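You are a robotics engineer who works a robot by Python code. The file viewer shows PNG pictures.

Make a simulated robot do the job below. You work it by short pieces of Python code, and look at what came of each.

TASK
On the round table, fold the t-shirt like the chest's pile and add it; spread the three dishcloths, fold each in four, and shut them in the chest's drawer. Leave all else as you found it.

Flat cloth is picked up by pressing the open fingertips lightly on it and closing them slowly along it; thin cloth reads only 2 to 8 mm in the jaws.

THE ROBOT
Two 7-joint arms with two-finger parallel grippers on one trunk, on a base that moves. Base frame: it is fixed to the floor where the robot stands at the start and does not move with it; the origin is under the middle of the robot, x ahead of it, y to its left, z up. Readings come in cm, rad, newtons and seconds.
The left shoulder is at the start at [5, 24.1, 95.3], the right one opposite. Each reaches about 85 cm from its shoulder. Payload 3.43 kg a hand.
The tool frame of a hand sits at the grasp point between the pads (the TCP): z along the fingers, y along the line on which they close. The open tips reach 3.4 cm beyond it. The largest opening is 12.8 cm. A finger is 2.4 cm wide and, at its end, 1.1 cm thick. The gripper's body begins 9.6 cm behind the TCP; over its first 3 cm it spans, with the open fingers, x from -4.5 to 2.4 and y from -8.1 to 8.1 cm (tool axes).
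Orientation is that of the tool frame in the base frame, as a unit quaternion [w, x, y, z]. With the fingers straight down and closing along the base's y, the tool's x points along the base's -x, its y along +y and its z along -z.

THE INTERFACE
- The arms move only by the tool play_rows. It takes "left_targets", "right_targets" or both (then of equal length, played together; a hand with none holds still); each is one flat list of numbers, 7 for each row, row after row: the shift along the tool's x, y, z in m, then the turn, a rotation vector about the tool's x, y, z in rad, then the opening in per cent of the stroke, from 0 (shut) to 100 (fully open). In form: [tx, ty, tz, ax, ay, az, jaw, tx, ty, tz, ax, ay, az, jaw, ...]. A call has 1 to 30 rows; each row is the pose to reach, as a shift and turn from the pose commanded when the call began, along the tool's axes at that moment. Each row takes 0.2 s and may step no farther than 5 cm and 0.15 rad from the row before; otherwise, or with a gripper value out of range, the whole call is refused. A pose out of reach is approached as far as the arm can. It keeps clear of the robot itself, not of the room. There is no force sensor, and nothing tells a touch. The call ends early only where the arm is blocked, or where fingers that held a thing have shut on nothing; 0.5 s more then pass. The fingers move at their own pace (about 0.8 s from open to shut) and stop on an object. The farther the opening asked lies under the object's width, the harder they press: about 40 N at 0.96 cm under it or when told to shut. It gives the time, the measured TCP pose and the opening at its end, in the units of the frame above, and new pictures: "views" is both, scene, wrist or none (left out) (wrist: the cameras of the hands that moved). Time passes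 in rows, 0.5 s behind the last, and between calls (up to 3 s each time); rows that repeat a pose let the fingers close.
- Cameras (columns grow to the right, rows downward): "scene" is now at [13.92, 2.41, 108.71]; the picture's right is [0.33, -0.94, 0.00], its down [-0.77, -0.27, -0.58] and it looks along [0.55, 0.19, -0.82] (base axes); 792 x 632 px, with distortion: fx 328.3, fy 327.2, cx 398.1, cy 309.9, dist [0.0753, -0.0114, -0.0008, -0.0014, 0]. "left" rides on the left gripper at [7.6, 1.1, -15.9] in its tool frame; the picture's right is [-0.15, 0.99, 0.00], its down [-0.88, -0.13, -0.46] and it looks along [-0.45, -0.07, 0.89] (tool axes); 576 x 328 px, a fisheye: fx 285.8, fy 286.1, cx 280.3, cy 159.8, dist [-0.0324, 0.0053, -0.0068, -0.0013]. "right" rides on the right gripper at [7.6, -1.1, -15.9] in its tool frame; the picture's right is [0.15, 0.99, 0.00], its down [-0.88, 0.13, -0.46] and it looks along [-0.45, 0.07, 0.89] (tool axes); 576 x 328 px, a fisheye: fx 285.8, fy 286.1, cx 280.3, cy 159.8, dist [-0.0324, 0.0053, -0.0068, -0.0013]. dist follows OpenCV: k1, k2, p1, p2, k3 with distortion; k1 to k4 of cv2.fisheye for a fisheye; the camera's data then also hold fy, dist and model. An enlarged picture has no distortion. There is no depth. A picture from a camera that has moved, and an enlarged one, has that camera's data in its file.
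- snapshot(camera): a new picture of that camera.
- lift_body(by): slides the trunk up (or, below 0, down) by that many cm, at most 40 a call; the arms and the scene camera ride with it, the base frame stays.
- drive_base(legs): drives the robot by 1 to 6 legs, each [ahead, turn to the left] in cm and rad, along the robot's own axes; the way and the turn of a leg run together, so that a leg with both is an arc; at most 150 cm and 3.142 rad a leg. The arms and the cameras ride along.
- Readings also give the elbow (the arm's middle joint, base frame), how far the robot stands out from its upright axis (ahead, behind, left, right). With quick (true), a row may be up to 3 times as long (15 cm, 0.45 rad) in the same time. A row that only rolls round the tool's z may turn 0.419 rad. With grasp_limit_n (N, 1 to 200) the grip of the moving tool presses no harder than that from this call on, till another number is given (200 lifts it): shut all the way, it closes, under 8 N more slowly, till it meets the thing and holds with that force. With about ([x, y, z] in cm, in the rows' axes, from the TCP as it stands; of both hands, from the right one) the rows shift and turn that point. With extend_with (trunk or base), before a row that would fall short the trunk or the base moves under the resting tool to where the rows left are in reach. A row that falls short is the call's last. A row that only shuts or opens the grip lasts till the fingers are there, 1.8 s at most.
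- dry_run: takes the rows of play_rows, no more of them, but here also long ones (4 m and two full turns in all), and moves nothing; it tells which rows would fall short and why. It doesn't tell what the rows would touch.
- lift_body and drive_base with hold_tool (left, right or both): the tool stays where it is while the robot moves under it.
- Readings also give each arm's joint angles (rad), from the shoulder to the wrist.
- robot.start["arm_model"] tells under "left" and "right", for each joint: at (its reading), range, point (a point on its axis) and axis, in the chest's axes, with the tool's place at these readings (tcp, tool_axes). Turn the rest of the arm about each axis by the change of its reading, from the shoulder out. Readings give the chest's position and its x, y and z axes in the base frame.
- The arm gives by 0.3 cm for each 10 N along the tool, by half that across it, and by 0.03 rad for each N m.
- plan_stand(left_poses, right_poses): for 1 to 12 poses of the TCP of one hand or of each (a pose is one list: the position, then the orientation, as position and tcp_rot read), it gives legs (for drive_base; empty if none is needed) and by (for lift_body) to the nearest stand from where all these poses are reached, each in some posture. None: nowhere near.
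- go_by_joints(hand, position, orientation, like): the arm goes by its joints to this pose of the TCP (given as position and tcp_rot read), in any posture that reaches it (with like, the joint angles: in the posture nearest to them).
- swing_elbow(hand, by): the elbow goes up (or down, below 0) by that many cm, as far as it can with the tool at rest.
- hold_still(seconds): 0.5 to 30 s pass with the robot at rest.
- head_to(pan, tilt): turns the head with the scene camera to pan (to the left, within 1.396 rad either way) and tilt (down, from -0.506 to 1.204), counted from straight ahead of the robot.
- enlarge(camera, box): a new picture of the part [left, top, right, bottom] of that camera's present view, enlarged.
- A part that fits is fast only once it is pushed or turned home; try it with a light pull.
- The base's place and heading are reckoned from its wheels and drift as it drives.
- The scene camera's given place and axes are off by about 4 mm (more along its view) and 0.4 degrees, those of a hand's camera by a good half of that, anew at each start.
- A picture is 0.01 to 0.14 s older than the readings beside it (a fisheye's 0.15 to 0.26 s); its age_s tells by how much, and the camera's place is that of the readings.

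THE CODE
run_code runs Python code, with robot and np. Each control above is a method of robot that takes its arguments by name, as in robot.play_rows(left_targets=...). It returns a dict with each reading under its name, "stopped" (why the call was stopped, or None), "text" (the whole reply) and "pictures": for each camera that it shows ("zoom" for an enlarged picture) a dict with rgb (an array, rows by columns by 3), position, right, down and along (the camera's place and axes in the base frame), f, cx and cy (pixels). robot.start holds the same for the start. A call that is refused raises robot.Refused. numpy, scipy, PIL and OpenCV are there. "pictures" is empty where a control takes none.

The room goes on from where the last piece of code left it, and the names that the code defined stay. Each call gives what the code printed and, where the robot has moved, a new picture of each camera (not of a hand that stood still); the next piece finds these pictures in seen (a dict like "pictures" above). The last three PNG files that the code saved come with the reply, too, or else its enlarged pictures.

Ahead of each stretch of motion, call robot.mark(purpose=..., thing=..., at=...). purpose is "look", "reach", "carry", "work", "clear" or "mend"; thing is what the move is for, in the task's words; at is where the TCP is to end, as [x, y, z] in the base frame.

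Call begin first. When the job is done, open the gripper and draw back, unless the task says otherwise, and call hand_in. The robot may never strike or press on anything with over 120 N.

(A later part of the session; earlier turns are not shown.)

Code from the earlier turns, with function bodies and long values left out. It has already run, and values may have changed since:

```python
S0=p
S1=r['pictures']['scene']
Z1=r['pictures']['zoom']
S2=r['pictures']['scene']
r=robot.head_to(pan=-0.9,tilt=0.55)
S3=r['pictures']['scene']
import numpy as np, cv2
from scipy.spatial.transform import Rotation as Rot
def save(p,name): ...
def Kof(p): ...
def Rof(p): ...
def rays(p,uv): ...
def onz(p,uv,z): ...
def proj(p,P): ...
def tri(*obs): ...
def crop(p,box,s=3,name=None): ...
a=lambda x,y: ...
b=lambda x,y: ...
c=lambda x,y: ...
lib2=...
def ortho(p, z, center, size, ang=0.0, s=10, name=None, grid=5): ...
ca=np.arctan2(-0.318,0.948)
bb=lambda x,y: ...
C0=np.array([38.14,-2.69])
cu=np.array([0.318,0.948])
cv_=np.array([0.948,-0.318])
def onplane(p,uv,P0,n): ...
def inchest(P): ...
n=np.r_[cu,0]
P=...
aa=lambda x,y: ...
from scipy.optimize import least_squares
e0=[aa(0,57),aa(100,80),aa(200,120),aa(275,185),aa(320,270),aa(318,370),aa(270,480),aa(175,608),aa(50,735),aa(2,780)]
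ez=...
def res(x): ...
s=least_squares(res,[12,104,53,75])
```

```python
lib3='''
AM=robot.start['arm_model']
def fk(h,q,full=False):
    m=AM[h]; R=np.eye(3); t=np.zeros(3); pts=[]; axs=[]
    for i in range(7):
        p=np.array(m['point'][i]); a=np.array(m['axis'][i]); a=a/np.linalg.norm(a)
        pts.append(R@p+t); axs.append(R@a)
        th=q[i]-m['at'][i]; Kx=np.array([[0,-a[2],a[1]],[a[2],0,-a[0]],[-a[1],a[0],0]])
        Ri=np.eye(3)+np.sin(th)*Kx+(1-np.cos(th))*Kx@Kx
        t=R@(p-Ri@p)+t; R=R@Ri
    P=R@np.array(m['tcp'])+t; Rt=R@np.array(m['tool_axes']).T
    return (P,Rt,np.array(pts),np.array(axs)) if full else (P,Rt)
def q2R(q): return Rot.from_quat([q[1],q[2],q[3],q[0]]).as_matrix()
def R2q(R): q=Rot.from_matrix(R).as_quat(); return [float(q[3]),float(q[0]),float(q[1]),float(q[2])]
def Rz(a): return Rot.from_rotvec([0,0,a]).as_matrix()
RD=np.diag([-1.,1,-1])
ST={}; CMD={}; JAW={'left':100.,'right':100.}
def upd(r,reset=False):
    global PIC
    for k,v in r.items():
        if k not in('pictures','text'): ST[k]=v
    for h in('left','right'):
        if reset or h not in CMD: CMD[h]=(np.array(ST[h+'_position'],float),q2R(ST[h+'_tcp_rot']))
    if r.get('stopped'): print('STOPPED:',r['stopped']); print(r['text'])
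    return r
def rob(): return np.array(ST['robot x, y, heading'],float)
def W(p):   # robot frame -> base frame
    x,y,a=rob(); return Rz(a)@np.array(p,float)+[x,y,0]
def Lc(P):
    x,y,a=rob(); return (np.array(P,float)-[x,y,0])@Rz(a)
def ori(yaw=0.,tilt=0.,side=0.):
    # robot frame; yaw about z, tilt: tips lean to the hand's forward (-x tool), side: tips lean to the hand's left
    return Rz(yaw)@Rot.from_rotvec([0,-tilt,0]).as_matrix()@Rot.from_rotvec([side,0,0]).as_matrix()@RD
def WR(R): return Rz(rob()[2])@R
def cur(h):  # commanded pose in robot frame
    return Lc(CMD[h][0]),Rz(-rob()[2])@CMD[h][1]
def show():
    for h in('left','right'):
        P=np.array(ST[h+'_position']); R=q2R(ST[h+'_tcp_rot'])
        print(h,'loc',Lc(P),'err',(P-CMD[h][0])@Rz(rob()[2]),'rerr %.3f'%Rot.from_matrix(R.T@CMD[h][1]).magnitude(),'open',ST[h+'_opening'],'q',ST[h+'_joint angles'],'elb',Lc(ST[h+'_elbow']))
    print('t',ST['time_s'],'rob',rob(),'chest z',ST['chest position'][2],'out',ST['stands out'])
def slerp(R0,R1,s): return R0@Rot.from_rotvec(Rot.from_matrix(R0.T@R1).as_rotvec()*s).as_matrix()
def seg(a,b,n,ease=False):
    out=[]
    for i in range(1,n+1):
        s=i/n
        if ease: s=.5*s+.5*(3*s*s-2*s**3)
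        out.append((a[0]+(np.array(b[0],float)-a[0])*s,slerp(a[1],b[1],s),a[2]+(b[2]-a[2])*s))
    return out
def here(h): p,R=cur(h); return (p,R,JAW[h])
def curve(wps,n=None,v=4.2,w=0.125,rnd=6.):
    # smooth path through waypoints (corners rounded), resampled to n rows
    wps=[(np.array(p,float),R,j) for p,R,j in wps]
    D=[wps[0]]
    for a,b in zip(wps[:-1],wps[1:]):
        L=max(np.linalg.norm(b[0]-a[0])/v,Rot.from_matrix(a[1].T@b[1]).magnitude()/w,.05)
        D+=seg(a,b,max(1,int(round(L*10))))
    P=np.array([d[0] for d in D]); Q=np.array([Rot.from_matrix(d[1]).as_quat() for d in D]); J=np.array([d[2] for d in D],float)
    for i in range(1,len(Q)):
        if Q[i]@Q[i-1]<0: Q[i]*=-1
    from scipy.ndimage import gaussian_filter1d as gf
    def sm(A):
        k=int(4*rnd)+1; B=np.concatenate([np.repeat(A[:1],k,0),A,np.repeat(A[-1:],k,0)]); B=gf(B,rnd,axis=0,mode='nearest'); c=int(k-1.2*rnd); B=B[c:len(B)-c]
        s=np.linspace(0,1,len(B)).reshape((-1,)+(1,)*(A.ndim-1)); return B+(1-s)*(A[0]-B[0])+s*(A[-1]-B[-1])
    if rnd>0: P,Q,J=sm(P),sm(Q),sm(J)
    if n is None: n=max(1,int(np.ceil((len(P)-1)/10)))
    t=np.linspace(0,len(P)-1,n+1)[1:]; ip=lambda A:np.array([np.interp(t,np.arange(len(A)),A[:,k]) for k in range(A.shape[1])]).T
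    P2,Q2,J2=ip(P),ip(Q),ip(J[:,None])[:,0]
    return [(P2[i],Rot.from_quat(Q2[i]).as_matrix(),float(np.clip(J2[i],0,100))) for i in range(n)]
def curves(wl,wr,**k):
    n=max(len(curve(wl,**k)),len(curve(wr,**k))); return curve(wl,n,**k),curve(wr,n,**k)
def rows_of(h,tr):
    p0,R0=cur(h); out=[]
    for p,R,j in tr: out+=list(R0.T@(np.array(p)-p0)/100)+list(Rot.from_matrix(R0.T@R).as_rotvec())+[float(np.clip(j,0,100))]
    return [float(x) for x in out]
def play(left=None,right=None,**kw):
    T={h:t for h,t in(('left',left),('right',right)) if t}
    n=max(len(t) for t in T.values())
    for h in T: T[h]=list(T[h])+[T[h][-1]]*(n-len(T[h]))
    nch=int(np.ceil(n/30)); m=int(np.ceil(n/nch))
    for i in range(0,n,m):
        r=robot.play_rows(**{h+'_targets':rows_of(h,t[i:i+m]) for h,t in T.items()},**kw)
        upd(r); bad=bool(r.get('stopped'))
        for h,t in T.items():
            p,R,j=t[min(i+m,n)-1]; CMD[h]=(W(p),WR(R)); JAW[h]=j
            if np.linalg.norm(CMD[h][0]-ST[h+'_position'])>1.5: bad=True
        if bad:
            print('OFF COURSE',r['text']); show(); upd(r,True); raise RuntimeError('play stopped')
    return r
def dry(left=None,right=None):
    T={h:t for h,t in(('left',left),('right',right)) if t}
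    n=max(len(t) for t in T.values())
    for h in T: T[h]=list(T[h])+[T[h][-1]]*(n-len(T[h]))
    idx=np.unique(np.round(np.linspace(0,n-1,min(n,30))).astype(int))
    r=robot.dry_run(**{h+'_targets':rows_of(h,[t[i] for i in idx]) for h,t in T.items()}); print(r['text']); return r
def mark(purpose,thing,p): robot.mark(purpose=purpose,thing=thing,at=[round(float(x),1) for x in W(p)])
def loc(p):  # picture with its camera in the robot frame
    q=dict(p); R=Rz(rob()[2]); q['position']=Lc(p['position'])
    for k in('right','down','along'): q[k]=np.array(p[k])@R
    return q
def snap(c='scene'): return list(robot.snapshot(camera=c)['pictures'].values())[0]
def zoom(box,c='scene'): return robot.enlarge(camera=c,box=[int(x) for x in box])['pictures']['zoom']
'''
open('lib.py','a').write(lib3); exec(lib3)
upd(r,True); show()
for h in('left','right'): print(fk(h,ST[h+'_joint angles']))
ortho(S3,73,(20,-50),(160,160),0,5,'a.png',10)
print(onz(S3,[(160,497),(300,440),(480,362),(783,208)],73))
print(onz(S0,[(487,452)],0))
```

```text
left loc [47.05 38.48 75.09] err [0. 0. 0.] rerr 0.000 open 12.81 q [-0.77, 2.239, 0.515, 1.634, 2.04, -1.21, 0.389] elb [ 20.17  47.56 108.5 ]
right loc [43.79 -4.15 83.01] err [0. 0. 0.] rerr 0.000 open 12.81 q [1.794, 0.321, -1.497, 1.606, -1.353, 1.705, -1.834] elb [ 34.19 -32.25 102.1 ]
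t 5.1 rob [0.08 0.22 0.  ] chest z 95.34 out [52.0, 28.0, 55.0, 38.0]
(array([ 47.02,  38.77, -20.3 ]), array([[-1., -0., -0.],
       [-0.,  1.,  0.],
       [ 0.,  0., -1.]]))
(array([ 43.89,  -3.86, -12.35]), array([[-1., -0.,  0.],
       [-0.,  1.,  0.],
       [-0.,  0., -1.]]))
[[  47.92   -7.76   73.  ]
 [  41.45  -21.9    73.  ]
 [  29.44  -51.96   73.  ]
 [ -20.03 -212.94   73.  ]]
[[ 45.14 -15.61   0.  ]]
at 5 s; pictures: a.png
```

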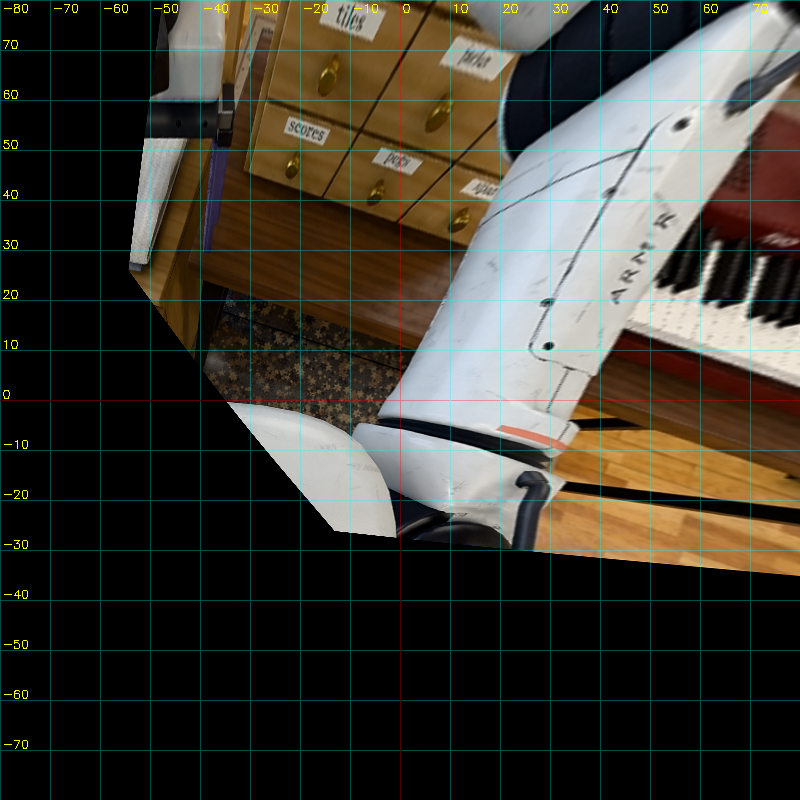

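```python
lib4='''
from scipy.optimize import least_squares
def ik(h,p,R,q0,cz=None,wq=0.3,elb=None):
    # p,R in the robot frame
    if cz is None: cz=ST['chest position'][2]
    t=np.array(p,float)-[0,0,cz]; rg=np.array(AM[h]['range']); q0=np.clip(q0,rg[:,0]+.03,rg[:,1]-.03)
    def f(q):
        P,Rt,pts,_=fk(h,q,True)
        e=[(P-t)*3,Rot.from_matrix(R.T@Rt).as_rotvec()*90,(q-q0)*wq]
        if elb is not None: e.append((pts[3]+[0,0,cz]-elb)*.05)
        return np.concatenate(e)
    s=least_squares(f,q0,bounds=(rg[:,0]+.02,rg[:,1]-.02),max_nfev=60)
    P,Rt,pts,_=fk(h,s.x,True)
    return s.x,float(np.linalg.norm(P-t)+30*Rot.from_matrix(R.T@Rt).magnitude()),pts[3]+[0,0,cz]
'''
open('lib.py','a').write(lib4); exec(lib4)
qr=np.array(ST['right_joint angles'])
for sg in ([1,1,-1,1,-1,1,-1],[1,1,1,1,1,1,1],[1,1,-1,1,-1,-1,-1]): print(fk('left',qr*sg))
rng=np.random.default_rng(0)
for h,s in(('left',1),('right',-1)):
  for cz in(112,122):
    rg=np.array(AM[h]['range']); sols=[]
    for i in range(25):
        q,e,el=ik(h,(36,24*s,95),ori(),rng.uniform(rg[:,0],rg[:,1]),cz,wq=.02,elb=np.array([5,40*s,cz-20]))
        if e<.3 and not any(np.abs(q-x).max()<.3 for x in sols): sols.append(q); print(h,cz,q,el)
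```

```text
(array([ 25.24,  61.41, -16.58]), array([[-0.81, -0.58,  0.04],
       [-0.58,  0.8 , -0.13],
       [ 0.04, -0.13, -0.99]]))
(array([ 43.91,   3.84, -12.35]), array([[-1., -0.,  0.],
       [-0.,  1.,  0.],
       [-0.,  0., -1.]]))
(array([25.43, 61.73, 30.19]), array([[-0.99,  0.1 ,  0.05],
       [-0.1 , -0.99, -0.12],
       [ 0.04, -0.12,  0.99]]))
left 112 [-1.13  2.1   1.31  2.18 -1.33  1.55 -2.04] [ 20.8   49.97 118.84]
left 112 [ 1.21  0.95 -0.91  2.18 -1.53  1.99 -1.97] [ 23.45  48.46 106.38]
left 112 [ 1.21  0.95 -0.9   2.18  1.61 -1.99  1.17] [ 23.41  48.49 106.36]
left 112 [-1.13  2.1   1.31  2.18  1.82 -1.55  1.11] [ 20.81  49.96 118.84]
left 122 [-1.13  2.17  0.94  2.2  -1.53  1.22 -2.  ] [ 22.49  48.84 128.9 ]
left 122 [-1.13  2.17  0.94  2.2   1.62 -1.22  1.14] [ 22.5   48.83 128.9 ]
left 122 [ 0.72  0.86 -0.69  2.2   1.22 -1.99  1.03] [ 20.11  46.79 107.08]
left 122 [ 0.72  0.86 -0.69  2.2  -1.92  1.99 -2.11] [ 20.09  46.79 107.07]
right 112 [ 1.21  0.95 -0.91  2.18 -1.53  1.99 -1.97] [ 23.47 -48.46 106.39]
right 112 [ 1.21  0.95 -0.91  2.18  1.61 -1.99  1.17] [ 23.47 -48.46 106.38]
right 112 [-1.13  2.1   1.31  2.18 -1.32  1.55 -2.04] [ 20.82 -49.96 118.85]
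right 112 [-1.13  2.1   1.31  2.18  1.82 -1.55  1.11] [ 20.82 -49.96 118.85]
right 122 [ 0.72  0.86 -0.69  2.2  -1.92  1.99 -2.11] [ 20.12 -46.79 107.08]
right 122 [-1.13  2.17  0.94  2.2  -1.52  1.22 -2.  ] [ 22.51 -48.83 128.91]
right 122 [-1.13  2.17  0.94  2.2   1.62 -1.22  1.14] [ 22.51 -48.83 128.91]
right 122 [ 0.72  0.86 -0.69  2.2   1.22 -1.99  1.03] [ 20.12 -46.79 107.08]
at 5 s; pictures: none, as the robot has not moved
```

```python
robot.mark(purpose='reach',thing='t-shirt',at=[-33,51,95])
upd(robot.lift_body(by=20),True)
upd(robot.drive_base(legs=[[0,1.45]]),True)
r=upd(robot.head_to(pan=0.0,tilt=0.75)); S4=r['pictures']['scene']; show()
```

```text
left loc [46.85 38.92 95.1 ] err [-0.01  0.03  0.  ] rerr 0.000 open 12.81 q [-0.766, 2.241, 0.513, 1.632, 2.044, -1.21, 0.386] elb [ 19.88  47.95 128.5 ]
right loc [ 43.67  -3.75 102.99] err [-0.01  0.02  0.  ] rerr 0.000 open 12.81 q [1.796, 0.321, -1.496, 1.606, -1.351, 1.707, -1.834] elb [ 34.09 -31.88 122.1 ]
t 13.7 rob [0.12 0.19 1.44] chest z 115.25 out [52.0, 28.0, 55.0, 38.0]
at 14 s; pictures: scene, right, left
```

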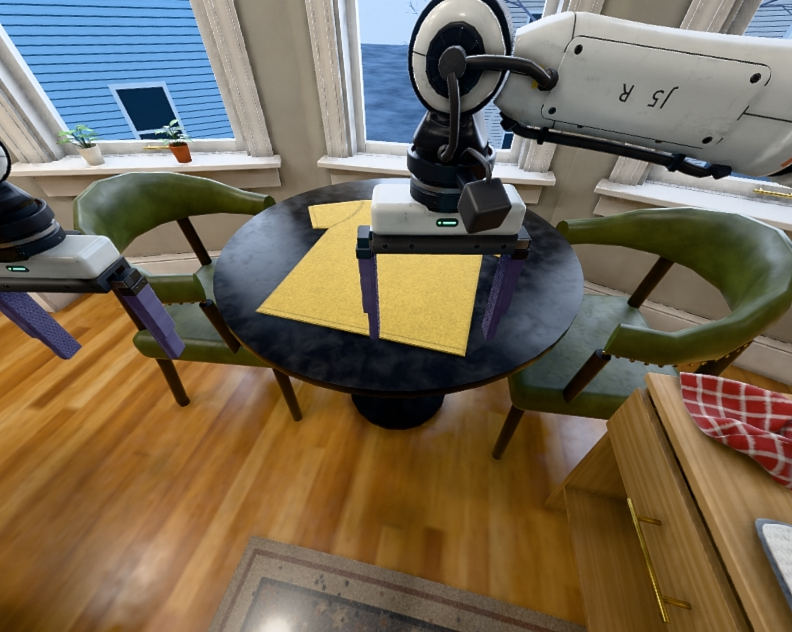

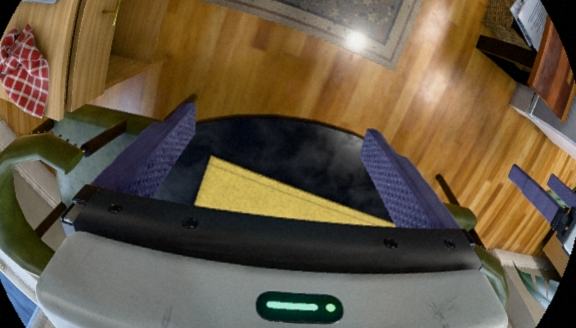

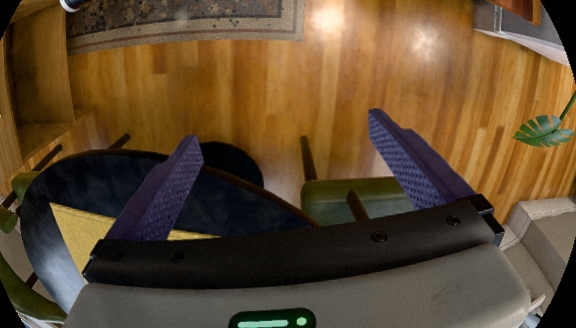

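```python
R4=seen['right']; L4=seen['left']
print(tri((S4,(256,311)),(Z1,(108,390))))
print(tri((S4,(466,356)),(Z1,(544,423)),(R4,(211.5,156)),(L4,(52,203))))
print(tri((S4,(466,356)),(R4,(211.5,156))))
print(tri((S4,(308,207)),(Z1,(246,233))))
print('pedestal',Lc(onz(S4,(398,429),1)),Lc(onz(S4,(350,398),1)),Lc(onz(S4,(445,398),1)))
print('legs',Lc(onz(S4,(299,419),0)),Lc(onz(S4,(184,404),0)),Lc(onz(S4,(496,458),0)))
print('chair arms',Lc(onz(S4,(205,290),68)),Lc(onz(S4,(612,335),68)), 'seats',Lc(onz(S4,(510,385),46)),Lc(onz(S4,(270,355),46)))
for h,s in(('left',1),('right',-1)):
    print(h,ik(h,(42,30*s,100),ori(0,.5),[.8,.7,-.7,1.8,1.2,-1.5,.5],wq=.05,elb=np.array([10,42*s,95])))
```

```text
(array([-24.02,  75.86,  76.61]), [0.45, 0.45])
(array([21.77, 58.35, 74.37]), [0.68, 0.67, 0.79, 0.58])
(array([20.97, 55.77, 77.62]), [0.28, 0.28])
(array([-15.27, 126.16,  77.87]), [0.65, 0.65])
pedestal [81.45  0.22  1.  ] [95.95 21.63  1.  ] [ 95.97 -20.69   1.  ]
legs [86.69 42.17  0.  ] [94.64 92.82  0.  ] [ 70.59 -37.7    0.  ]
chair arms [90.23 56.03 68.  ] [ 72.68 -53.42  68.  ] seats [ 72.45 -33.31  46.  ] [83.9  41.68 46.  ]
left (array([ 0.62,  0.92, -0.2 ,  2.36,  1.06, -1.99,  0.79]), 0.008009273341968288, array([ 17.75,  48.5 , 100.83]))
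right (array([ 0.62,  0.92, -0.2 ,  2.36,  1.06, -1.99,  0.79]), 0.008014242632537999, array([ 17.76, -48.5 , 100.83]))
at 14 s; pictures: none, as the robot has not moved
```

```python
lib5='''
def goj(h,p,R,like):
    r=robot.go_by_joints(hand=h,position=[float(x) for x in W(p)],orientation=R2q(WR(R)),like=[float(x) for x in like]); upd(r); CMD[h]=(W(p),WR(R)); return r
'''
open('lib.py','a').write(lib5); exec(lib5)
for h,s in(('right',-1),('left',1)):
    p=(46,33*s,102); R=ori(0,.6)
    q,e,el=ik(h,p,R,[.8,.7,-.7,1.8,1.2,-1.5,.5],wq=.05,elb=np.array([20,45*s,108])); print(q,e,el)
    mark('reach','t-shirt',p)
    try: goj(h,p,R,q)
    except robot.Refused as ex: print(h,ex)
show()
S5=snap(); Z5=zoom([240,150,560,380]); save(Z5,'a.png')
```

```text
[ 0.63  1.02 -0.19  2.26  1.05 -1.81  0.69] 0.0036605094438777186 [ 16.44 -50.27 102.98]
[ 0.63  1.02 -0.19  2.26  1.04 -1.81  0.68] 0.0036708696731419343 [ 16.41  50.25 102.98]
left loc [ 45.99  33.01 102.01] err [-0.01  0.01  0.01] rerr 0.002 open 12.81 q [0.716, 1.134, -0.332, 2.25, 1.112, -1.693, 0.747] elb [ 15.2   52.07 106.2 ]
right loc [ 46.02 -33.02 102.02] err [ 0.02 -0.02  0.02] rerr 0.004 open 12.81 q [0.712, 1.157, -0.332, 2.248, 1.124, -1.67, 0.747] elb [ 14.78 -52.09 106.6 ]
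t 21.9 rob [0.12 0.19 1.44] chest z 115.26 out [49.0, 28.0, 59.0, 60.0]
at 22 s; pictures: scene, right, left, a.png
```

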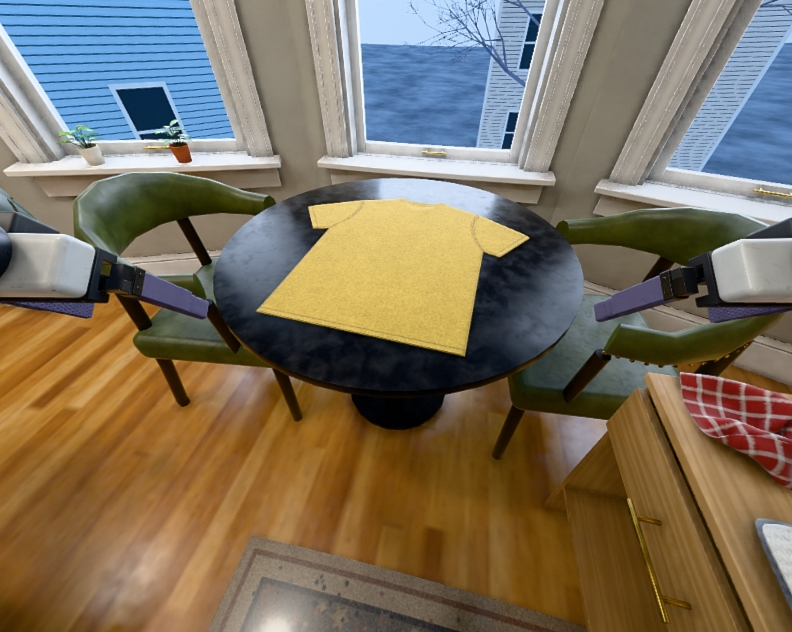

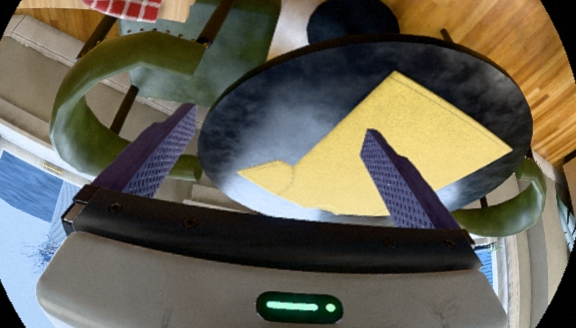

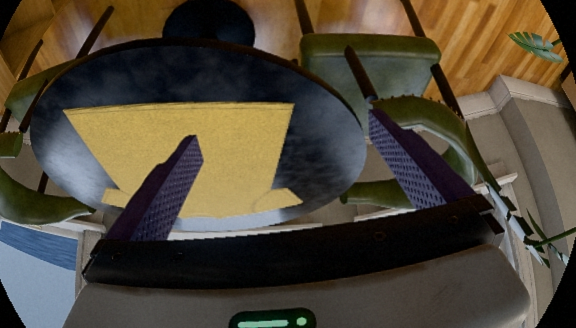

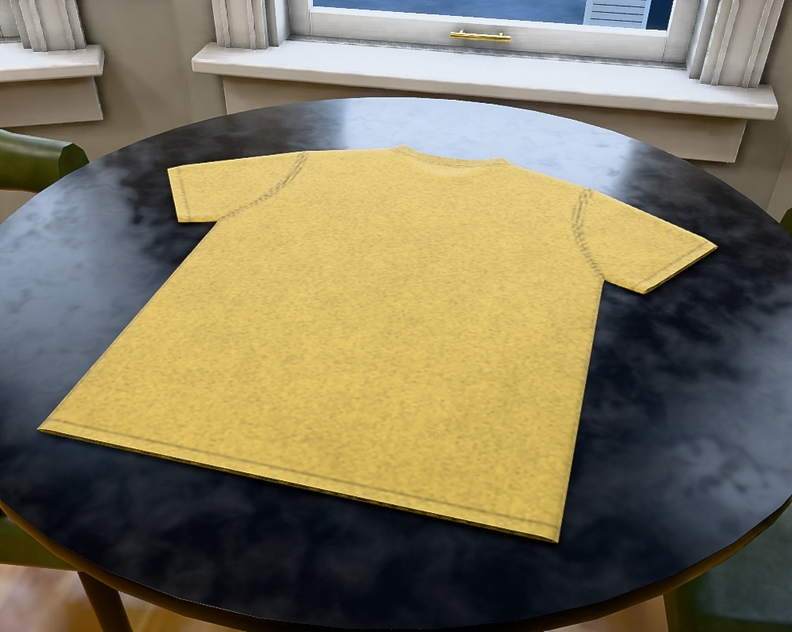

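```python
R5=seen['right']; L5=seen['left']
Zc=zoom([380,185,470,235]); save(Zc,'a.png')
Zh=zoom([400,320,480,370]); save(Zh,'b.png')
for nm,o in dict(hemL=[(Z5,(37,429.5)),(R5,(513,149)),(L5,(295,103))],hemR=[(Z5,(559,541)),(R5,(394,71)),(L5,(63,110))],slR=[(Z5,(718,245)),(R5,(236,172))],slL=[(Z5,(167,169)),(L5,(303,202))]).items():
    X,e=tri(*o); print(nm,Lc(X),e)
ortho(loc(Z5),75.5,(104,0),(110,110),0,8,'c.png',10)
```

```text
hemL [73.78 34.71 74.72] [0.27, 0.57, 0.3]
hemR [ 60.32 -13.91  74.95] [0.33, 0.46, 0.61]
slR [106.9  -40.88  75.51] [0.38, 0.38]
slL [130.04  33.25  74.96] [0.1, 0.1]
at 22 s; pictures: a.png, b.png, c.png
```

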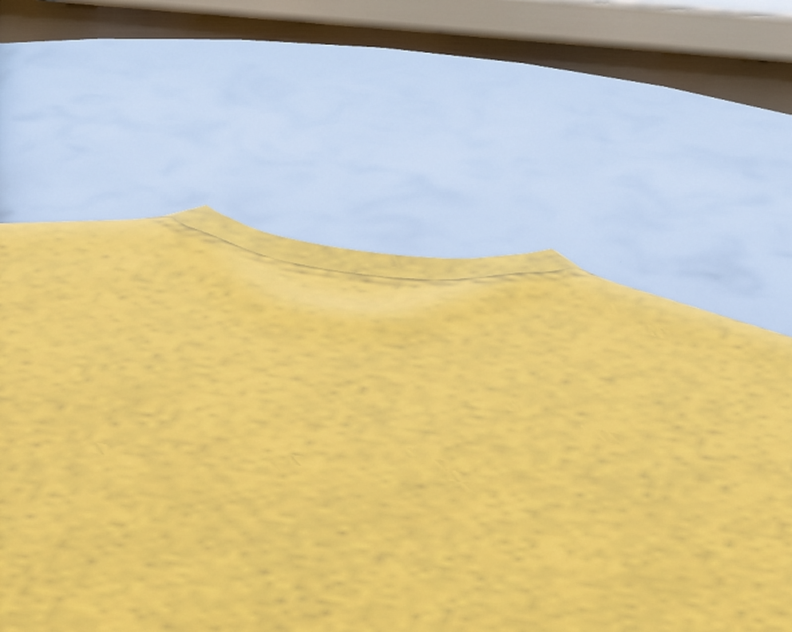

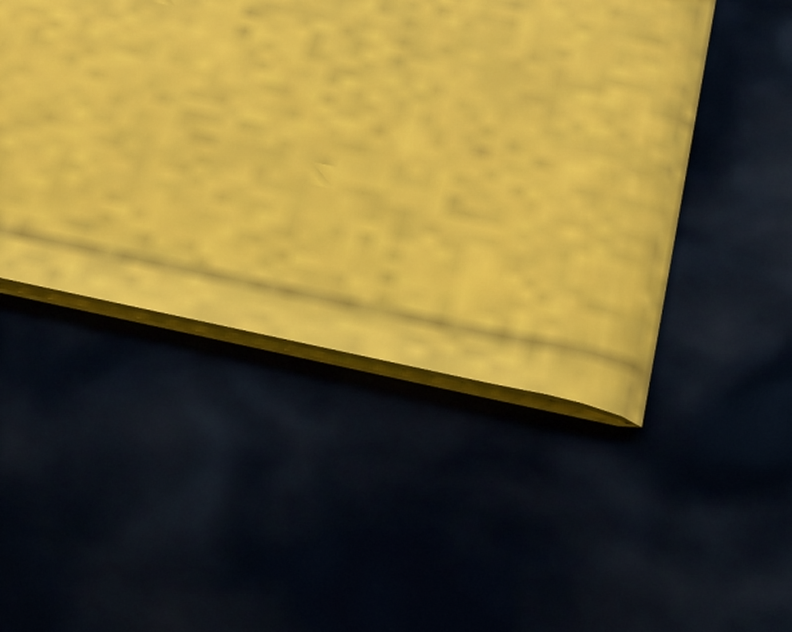

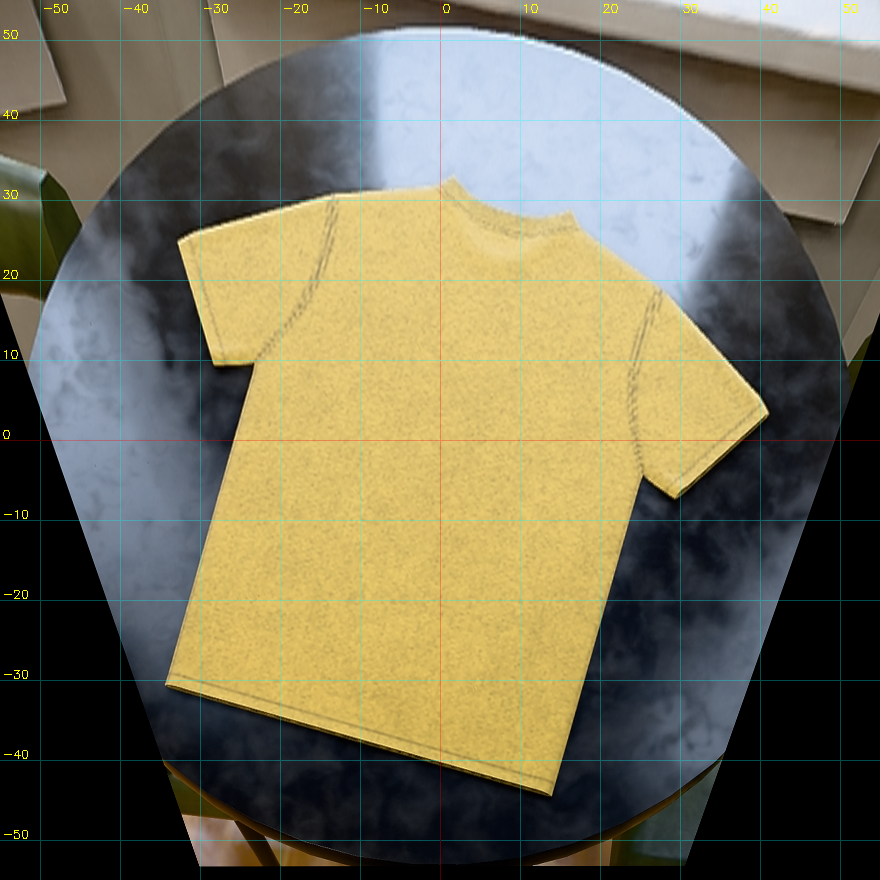

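```python
p=(42,16,102)
mark('look','round table',p)
tr=curve([here('left'),(p,ori(-1.35,0,-.15),35)])
r=play(left=tr,views='wrist'); show(); L6=r['pictures']['left']; crop(L6,[0,0,576,260],2.5,'a.png')
```

```text
left loc [ 42.    15.97 102.05] err [-0.   -0.03  0.05] rerr 0.005 open 4.39 q [1.642, 0.654, -1.346, 1.735, 1.822, -1.862, -0.215] elb [ 30.41  41.58 117.6 ]
right loc [ 46.02 -33.02 102.02] err [ 0.02 -0.02  0.02] rerr 0.004 open 12.81 q [0.705, 1.154, -0.326, 2.248, 1.122, -1.672, 0.745] elb [ 14.78 -52.09 106.6 ]
t 25.4 rob [0.12 0.19 1.44] chest z 115.33 out [51.0, 28.0, 48.0, 60.0]
at 25 s; pictures: scene, left, a.png
```

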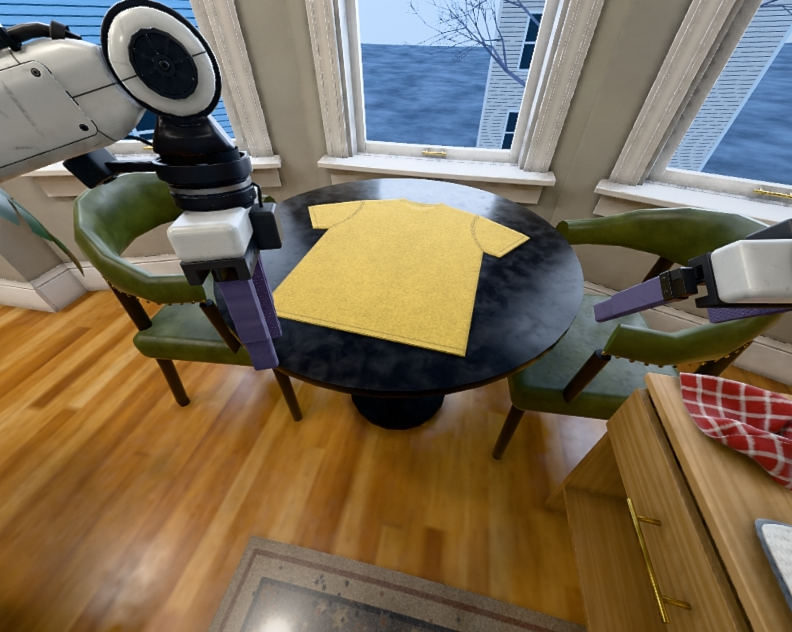

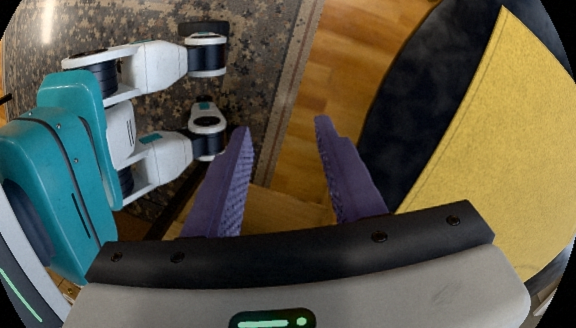

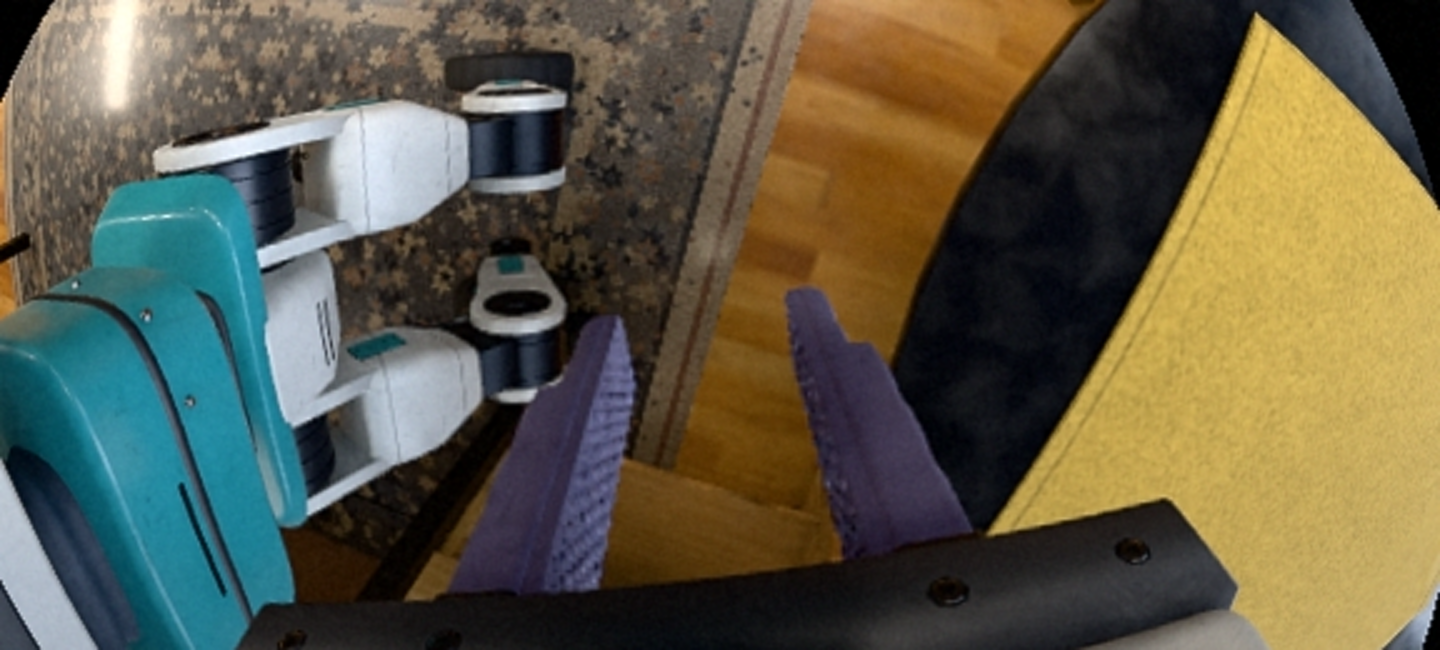

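```python
l6=loc(L6); k=lambda x,y:((x+.5)/2.5-.5,(y+.5)/2.5-.5)
def sym(a,b):
    m=dict(l6); F=np.array([1,-1,1.])
    o=np.array(l6['position']); da=rays(l6,a)[0]; db=rays(l6,b)[0]*F; ob=o*F
    t=np.linalg.lstsq(np.c_[da,-db],ob-o,rcond=None)[0]; return o+t[0]*da, np.linalg.norm(o+t[0]*da-ob-t[1]*db)
print(l6['position'])
print('plate',sym(k(235,185),k(300,522)))
print('knee outer',sym(k(565,97),k(562,380)))
print('knee mid',sym(k(567,135),k(566,352)))
print('wheel',onz(l6,[k(447,70),k(573,65)],10))
print('waist',sym(k(200,292),k(272,490)))
for uv in [(268,330),(335,310),(120,480),(20,500),(290,600)]:
    print(uv,[onplane(l6,k(*uv),(0,y,0),(0,1,0)) for y in(8,0,-8)])
print('plate rear',[onplane(l6,k(*uv),(0,16,0),(0,1,0)) for uv in[(115,188),(235,185),(95,250),(5,340),(160,150)]])
```

```text
[ 43.67  24.1  117.76]
plate (array([ 3.74, 15.36, 78.58]), np.float64(0.2853080741893449))
knee outer (array([17.81, 17.52, 41.62]), np.float64(0.25091486851578015))
knee mid (array([18.39, 13.26, 42.27]), np.float64(0.016639385610577893))
wheel [[-13.87  19.52  10.  ]
 [  8.18  19.98  10.  ]]
waist (array([ 3.84,  8.91, 83.99]), np.float64(1.9458897860526454))
(268, 330) [array([13.29,  8.  , 86.82]), array([-1.82,  0.  , 71.45]), array([-16.92,  -8.  ,  56.08])]
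(335, 310) [array([16.1 ,  8.  , 83.02]), array([ 2.4 ,  0.  , 65.75]), array([-11.3 ,  -8.  ,  48.48])]
(120, 480) [array([ 16.35,   8.  , 102.77]), array([ 2.77,  0.  , 95.32]), array([-10.81,  -8.  ,  87.88])]
(20, 500) [array([ 11.04,   8.  , 106.55]), array([ -5.17,   0.  , 100.98]), array([-21.38,  -8.  ,  95.41])]
(290, 600) [array([ 29.36,   8.  , 105.56]), array([22.24,  0.  , 99.49]), array([15.13, -8.  , 93.43])]
plate rear [array([-12.76,  16.  ,  79.01]), array([ 6.66, 16.  , 81.45]), array([ 7.49, 16.  , 95.13]), array([ 14.29,  16.  , 105.58]), array([-30.44,  16.  ,  58.71])]
at 25 s; pictures: none, as the robot has not moved
```

```python
lib6='''
def spheres(h,q,cz):
    P,R,pts,ax=fk(h,q,True); o=np.array([0,0,cz]); S=[]
    for s in np.linspace(0.3,1,5): S.append((*(pts[1]+(pts[3]-pts[1])*s+o),5.5))
    for s in np.linspace(0.2,1,6): S.append((*(pts[3]+(pts[5]-pts[3])*s+o),5.2))
    for t,r in [((0,0,-18),5),((-1,6,-12),4.2),((-1,-6,-12),4.2),((-1,0,-12),4.2),((8,0,-17.5),3.8),((0,0,-5),3),((0,0,1),2.4)]: S.append((*(P+R@np.array(t)+o),r))
    return np.array(S)
def clear2(A,B): return (np.linalg.norm(A[:,None,:3]-B[None,:,:3],axis=2)-A[:,None,3]-B[None,:,3]).min()
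def boxd(S,lo,hi): return (np.linalg.norm(np.maximum(np.maximum(np.array(lo)-S[:,:3],S[:,:3]-np.array(hi)),0),axis=1)-S[:,3]).min()
def clearbody(S,cz): return min(boxd(S[3:],(-12,-16,cz-16),(14.6,16,cz+7)),boxd(S[3:],(-12,-15,cz-40),(7,15,cz-16)),boxd(S[3:],(0,-7,cz+7),(18,7,cz+26)))
def tip2tcp(p,R):
    # TCP for which the lowest corner of the fingertips is at height p[2], tips centred over p
    c=np.array(p,float)-R[:,2]*3.4; c[2]+=abs(R[2,0])*TW; return c
TW=0.7
'''
open('lib.py','a').write(lib6); exec(lib6)
def foldposes(n=5):
    out=[]
    for s in np.linspace(0,1,n):
        a=np.pi*s
        out.append(((53.7,-(14.6+22*np.cos(a)),75+20*np.sin(a)+2*s),(2.5,-(14.6+8.4*np.cos(a)),75+8*np.sin(a)+1.5*s)))
    return out
TC=np.array([38.4,0.5])
def stand(al,phi,margin=4.):
    # robot centre in shirt frame with the pelvis (x<=7,|y|<=17) clear of the table
    for rho in np.arange(60,80,.5):
        c=TC+rho*np.array([-np.cos(al),np.sin(al)])
        pl=np.array([(7,y) for y in np.linspace(-14,14,9)]+[(4,17),(4,-17),(-13,17),(-13,-17)])@Rz(phi)[:2,:2].T+c
        if np.linalg.norm(pl-TC,axis=1).min()>52.5+margin: return c
for cz in (105,112):
 for al in (-.1,0,.1):
  for phi in (.2,.45,.7):
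    c=stand(al,phi); qs={'right':np.array([1.3,.3,-1.0,.6,1.2,-.8,0]),'left':np.array([1.4,.8,-1.2,1.8,1.6,-1.8,.8])}; E=[];C=[];B=[]
    for far,near in foldposes():
        S={}
        for h,p,R in(('right',far,ori(.1-phi,.72)),('left',near,ori(-phi,0))):
            pl=Rz(-phi)@(np.array(p)-np.r_[c,0]); q,e,el=ik(h,tip2tcp(pl,R),R,qs[h],cz,wq=.1); qs[h]=q; S[h]=spheres(h,q,cz); E.append(e)
        C.append(clear2(S['left'],S['right'])); B.append(clearbody(S['left'],cz))
    print(cz,al,phi,c,'errR',np.array(E[::2]).round(1),'errL %.1f'%max(E[1::2]),'arm %.1f body %.1f'%(min(C),min(B)))
```

```text
105 -0.1 0.2 [-25.28  -5.89] errR [0.  0.  0.  0.  1.4] errL 4.6 arm -1.7 body -1.4
105 -0.1 0.45 [-28.27  -6.19] errR [0. 0. 0. 0. 0.] errL 12.2 arm 1.5 body -2.3
105 -0.1 0.7 [-31.25  -6.49] errR [0.  0.  0.  0.  5.7] errL 20.2 arm 6.2 body -3.8
105 0 0.2 [-26.6   0.5] errR [0. 0. 0. 0. 0.] errL 11.5 arm -1.1 body -0.1
105 0 0.45 [-30.1   0.5] errR [0. 0. 0. 0. 0.] errL 19.8 arm -1.4 body -2.0
105 0 0.7 [-32.6   0.5] errR [0. 0. 0. 0. 0.] errL 27.9 arm 0.3 body -3.8
105 0.1 0.2 [-27.77   7.14] errR [0. 0. 0. 0. 0.] errL 18.9 arm -2.9 body 1.0
105 0.1 0.45 [-30.75   7.44] errR [0. 0. 0. 0. 0.] errL 27.5 arm -0.7 body -2.4
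105 0.1 0.7 [-32.74   7.64] errR [0. 0. 0. 0. 0.] errL 35.2 arm 3.5 body -3.8
112 -0.1 0.2 [-25.28  -5.89] errR [0.  0.  0.  0.  2.8] errL 4.0 arm -1.4 body -1.4
112 -0.1 0.45 [-28.27  -6.19] errR [0. 0. 0. 0. 0.] errL 11.4 arm 1.5 body -2.2
112 -0.1 0.7 [-31.25  -6.49] errR [0. 0. 0. 0. 0.] errL 18.9 arm 5.4 body -3.2
112 0 0.2 [-26.6   0.5] errR [0.  0.  0.  0.  0.3] errL 11.1 arm -5.0 body -0.1
112 0 0.45 [-30.1   0.5] errR [0. 0. 0. 0. 0.] errL 19.0 arm -0.2 body -1.8
112 0 0.7 [-32.6   0.5] errR [0.  0.  0.  0.  6.3] errL 26.2 arm 8.3 body -3.8
112 0.1 0.2 [-27.77   7.14] errR [0. 0. 0. 0. 0.] errL 18.4 arm -4.5 body 0.9
112 0.1 0.45 [-30.75   7.44] errR [0. 0. 0. 0. 0.] errL 26.5 arm 2.2 body -2.3
112 0.1 0.7 [-32.74   7.64] errR [0.  0.  0.  0.  2.8] errL 32.7 arm 9.1 body -3.8
at 25 s; pictures: none, as the robot has not moved
```

```python
import time
def evalfold(cz,al,phi,vn,nearR,fyaw=.1,ftilt=.72,margin=4,verbose=False):
    c=stand(al,phi,margin); qs={'right':np.array([1.3,.3,-1.0,.6,1.2,-.8,0]),'left':np.array([1.4,.5,-1.2,1.8,1.6,-1.5,0])}; E=[];C=[];B=[]
    for s,(far,near) in zip(np.linspace(0,1,5),foldposes()):
        S={}; near=(vn,)+near[1:]
        for h,p,R in(('right',far,ori(fyaw-phi,ftilt)),('left',near,Rz(-phi)@nearR(s))):
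            pl=Rz(-phi)@(np.array(p)-np.r_[c,0]); q,e,el=ik(h,tip2tcp(pl,R),R,qs[h],cz,wq=.1); qs[h]=q; S[h]=spheres(h,q,cz); E.append(e)
            if verbose: print(h,pl,q,el)
        C.append(clear2(S['left'],S['right'])); B.append(clearbody(S['left'],cz))
    print(cz,al,phi,vn,c,'errR',np.array(E[::2]).round(1),'errL',np.array(E[1::2]).round(1),'arm',np.array(C).round(1),'body %.1f'%(min(B)))
t=time.time()
for cz in (108,):
 for al,phi in ((-.1,.25),(-.1,.45),(-.05,.2),(0,.15),(-.2,.5)):
   for vn in (3,10):
    evalfold(cz,al,phi,vn,lambda s:ori(-np.pi/2,.6+.2*s))
    evalfold(cz,al,phi,vn,lambda s:ori(0,0,-.3-.5*s))
print(time.time()-t)
```

```text
108 -0.1 0.25 3 [-25.78  -5.94] errR [0. 0. 0. 0. 1.] errL [0. 0. 0. 0. 0.] arm [15.7 15.1 17.7 15.7  9.5] body 1.8
108 -0.1 0.25 3 [-25.78  -5.94] errR [0. 0. 0. 0. 1.] errL [0. 0. 0. 0. 0.] arm [ 9.8 10.  12.1 12.7  7.9] body -1.0
108 -0.1 0.25 10 [-25.78  -5.94] errR [0. 0. 0. 0. 1.] errL [0. 0. 0. 0. 0.] arm [18.  17.3 15.5 11.6  6.1] body 8.2
108 -0.1 0.25 10 [-25.78  -5.94] errR [0. 0. 0. 0. 1.] errL [0. 0. 0. 0. 0.] arm [12.3 13.3 13.7  9.8  4.7] body 5.9
108 -0.1 0.45 3 [-28.27  -6.19] errR [0. 0. 0. 0. 0.] errL [0. 0. 0. 0. 0.] arm [14.9 13.8 15.9 16.2 11.7] body 1.4
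108 -0.1 0.45 3 [-28.27  -6.19] errR [0. 0. 0. 0. 0.] errL [3.4 0.  0.  0.  0. ] arm [10.9  8.6 10.5 12.4 11.6] body -1.3
108 -0.1 0.45 10 [-28.27  -6.19] errR [0. 0. 0. 0. 0.] errL [0. 0. 0. 0. 0.] arm [16.9 15.7 15.5 11.6  7.4] body 6.4
108 -0.1 0.45 10 [-28.27  -6.19] errR [0. 0. 0. 0. 0.] errL [5.9 0.2 0.  0.  0. ] arm [14.4 12.4 12.3 10.4  6.9] body 4.6
108 -0.05 0.2 3 [-26.02  -2.72] errR [0.  0.  0.  0.  0.6] errL [0. 0. 0. 0. 0.] arm [13.9 13.2 15.6 14.8  8.9] body 1.9
108 -0.05 0.2 3 [-26.02  -2.72] errR [0.  0.  0.  0.  0.6] errL [0. 0. 0. 0. 0.] arm [ 7.8  8.5 10.4 11.   6.8] body -0.0
108 -0.05 0.2 10 [-26.02  -2.72] errR [0.  0.  0.  0.  0.6] errL [0. 0. 0. 0. 0.] arm [16.1 15.9 15.5 11.6  5.7] body 8.2
108 -0.05 0.2 10 [-26.02  -2.72] errR [0.  0.  0.  0.  0.6] errL [0. 0. 0. 0. 0.] arm [10.2 11.8 12.2  8.7  3.9] body 6.6
108 0 0.15 3 [-26.1   0.5] errR [0.  0.  0.  0.  0.3] errL [0. 0. 0. 0. 0.] arm [11.8 11.2 13.5 13.4  8.1] body 2.2
108 0 0.15 3 [-26.1   0.5] errR [0.  0.  0.  0.  0.3] errL [0.9 0.  0.  0.  0. ] arm [5.8 6.6 8.4 9.1 5.7] body 0.6
108 0 0.15 10 [-26.1   0.5] errR [0.  0.  0.  0.  0.3] errL [0. 0. 0. 0. 0.] arm [13.7 13.9 15.2 10.7  5.3] body 7.8
108 0 0.15 10 [-26.1   0.5] errR [0.  0.  0.  0.  0.3] errL [1.6 0.  0.  0.  0. ] arm [8.2 9.7 9.9 7.2 3.2] body 7.3
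108 -0.2 0.5 3 [-26.77 -12.71] errR [0. 0. 0. 0. 0.] errL [0. 0. 0. 0. 0.] arm [19.  18.2 20.2 17.4 12. ] body 1.9
108 -0.2 0.5 3 [-26.77 -12.71] errR [0. 0. 0. 0. 0.] errL [0. 0. 0. 0. 0.] arm [12.  11.3 13.9 15.5 11.9] body -1.3
108 -0.2 0.5 10 [-26.77 -12.71] errR [0. 0. 0. 0. 0.] errL [0. 0. 0. 0. 0.] arm [20.1 19.2 15.5 11.6  7.7] body 7.6
108 -0.2 0.5 10 [-26.77 -12.71] errR [0. 0. 0. 0. 0.] errL [0.3 0.  0.  0.  0. ] arm [15.3 14.7 15.2 11.7  7.2] body 5.0
11.28144645690918
at 25 s; pictures: none, as the robot has not moved
```

```python
lib7='''
def legend(legs):
    x=y=a=0
    for d,t in legs:
        if abs(t)<1e-6: x+=d*np.cos(a); y+=d*np.sin(a)
        else: x+=d/t*(np.sin(a+t)-np.sin(a)); y-=d/t*(np.cos(a+t)-np.cos(a))
        a+=t
    return np.array([x,y,a])
def drive(legs,**k):
    r=upd(robot.drive_base(legs=[[float(a),float(b)] for a,b in legs],**k),True); return r
def lift(by,**k): return upd(robot.lift_body(by=float(by),**k),True)
def head(pan,tilt): return upd(robot.head_to(pan=float(pan),tilt=float(tilt)))['pictures']['scene']
'''
open('lib.py','a').write(lib7); exec(lib7)
tg=np.array([30.0,18.3,-0.02])
s=least_squares(lambda x:(legend([[0,x[0]],[x[1],x[2]]])-tg)*[1,1,50],[1,35,-1]); print(s.x)
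s=least_squares(lambda x:(legend([[0,x[0]],[x[1],0],[10,x[2]]])-tg)*[1,1,50],[.6,25,-.6]); print(s.x)
robot.mark(purpose='reach',thing='t-shirt',at=[-25,74,102])
r=drive([[0,s.x[0]],[s.x[1],0],[10,s.x[2]]]); show(); S7=head(-0.25,0.95)
```

```text
[ 1.12 37.1  -1.14]
[ 0.64 25.7  -0.66]
left loc [ 42.05  15.87 102.  ] err [0. 0. 0.] rerr 0.000 open 4.39 q [1.639, 0.658, -1.342, 1.737, 1.82, -1.861, -0.215] elb [ 30.53  41.56 117.5 ]
right loc [ 45.84 -33.15 102.  ] err [0. 0. 0.] rerr 0.000 open 12.81 q [0.703, 1.155, -0.326, 2.251, 1.121, -1.67, 0.745] elb [ 14.58 -52.12 106.6 ]
t 31.2 rob [-13.64  32.53   1.42] chest z 115.33 out [51.0, 28.0, 48.0, 60.0]
at 32 s; pictures: scene, right, left
```

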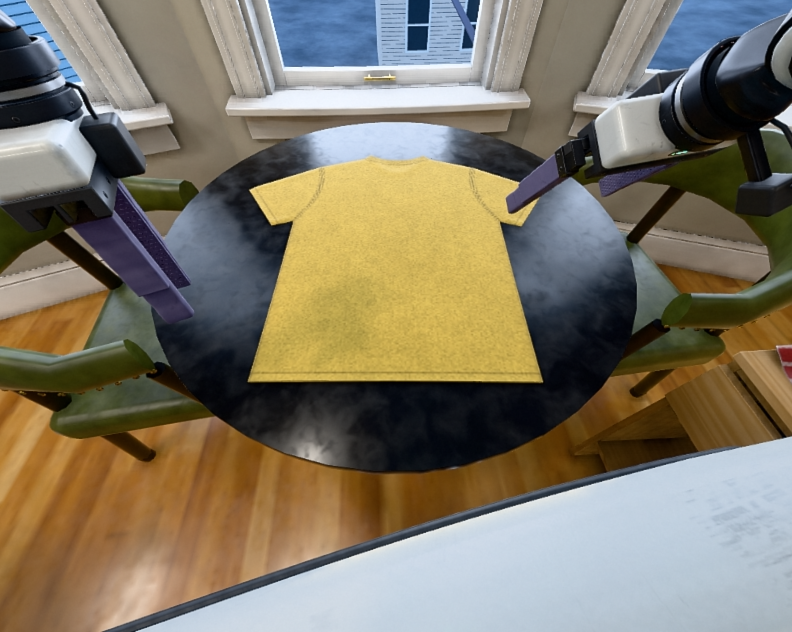

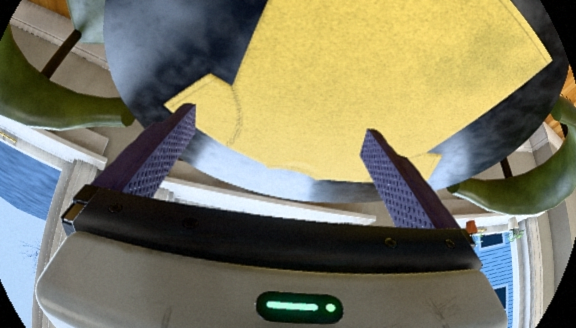

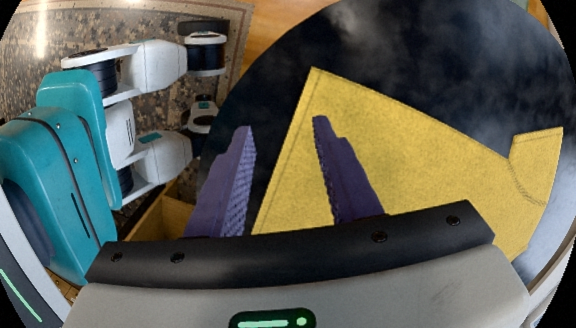

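```python
R7=seen['right']; L7=seen['left']
print('hemL',*(lambda X,e:(Lc(X),e))(*tri((S7,(248,381.5)),(R7,(552,60)),(L7,(311.5,66)))))
print('slL',*(lambda X,e:(Lc(X),e))(*tri((S7,(249,190)),(L7,(563,127)))))
print('slR low',*(lambda X,e:(Lc(X),e))(*tri((S7,(523,226)),(R7,(212,73)))))
s7=loc(S7)
hl,hr=onz(s7,[(248,381.5),(543.5,382.5)],75); print(hl,hr,np.linalg.norm(hl-hr))
def circfit(P):
    A=np.c_[2*P[:,:2],np.ones(len(P))]; s=np.linalg.lstsq(A,(P[:,:2]**2).sum(1),rcond=None)[0]; return s[:2],np.sqrt(s[2]+s[:2]@s[:2])
P=onz(s7,[(393,472),(300,458),(500,456),(200,398),(600,391),(154,290),(636,280),(393,122),(230,166),(540,156)],74.8); print(circfit(P))
ortho(s7,75,(70,-18),(110,110),-.26,8,'a.png',10)
crop(L7,[0,0,330,260],3,'b.png')
```

```text
hemL [42.75 17.03 75.04] [0.25, 0.18, 0.14]
slL [98.13 16.88 75.24] [0.21, 0.21]
slR low [ 64.49 -44.28  78.03] [0.29, 0.29]
[42.95 17.27 75.  ] [ 30.09 -31.7   75.  ] 50.63528434118286
(array([ 74.44, -16.81]), np.float64(53.03288846363495))
at 32 s; pictures: a.png, b.png
```

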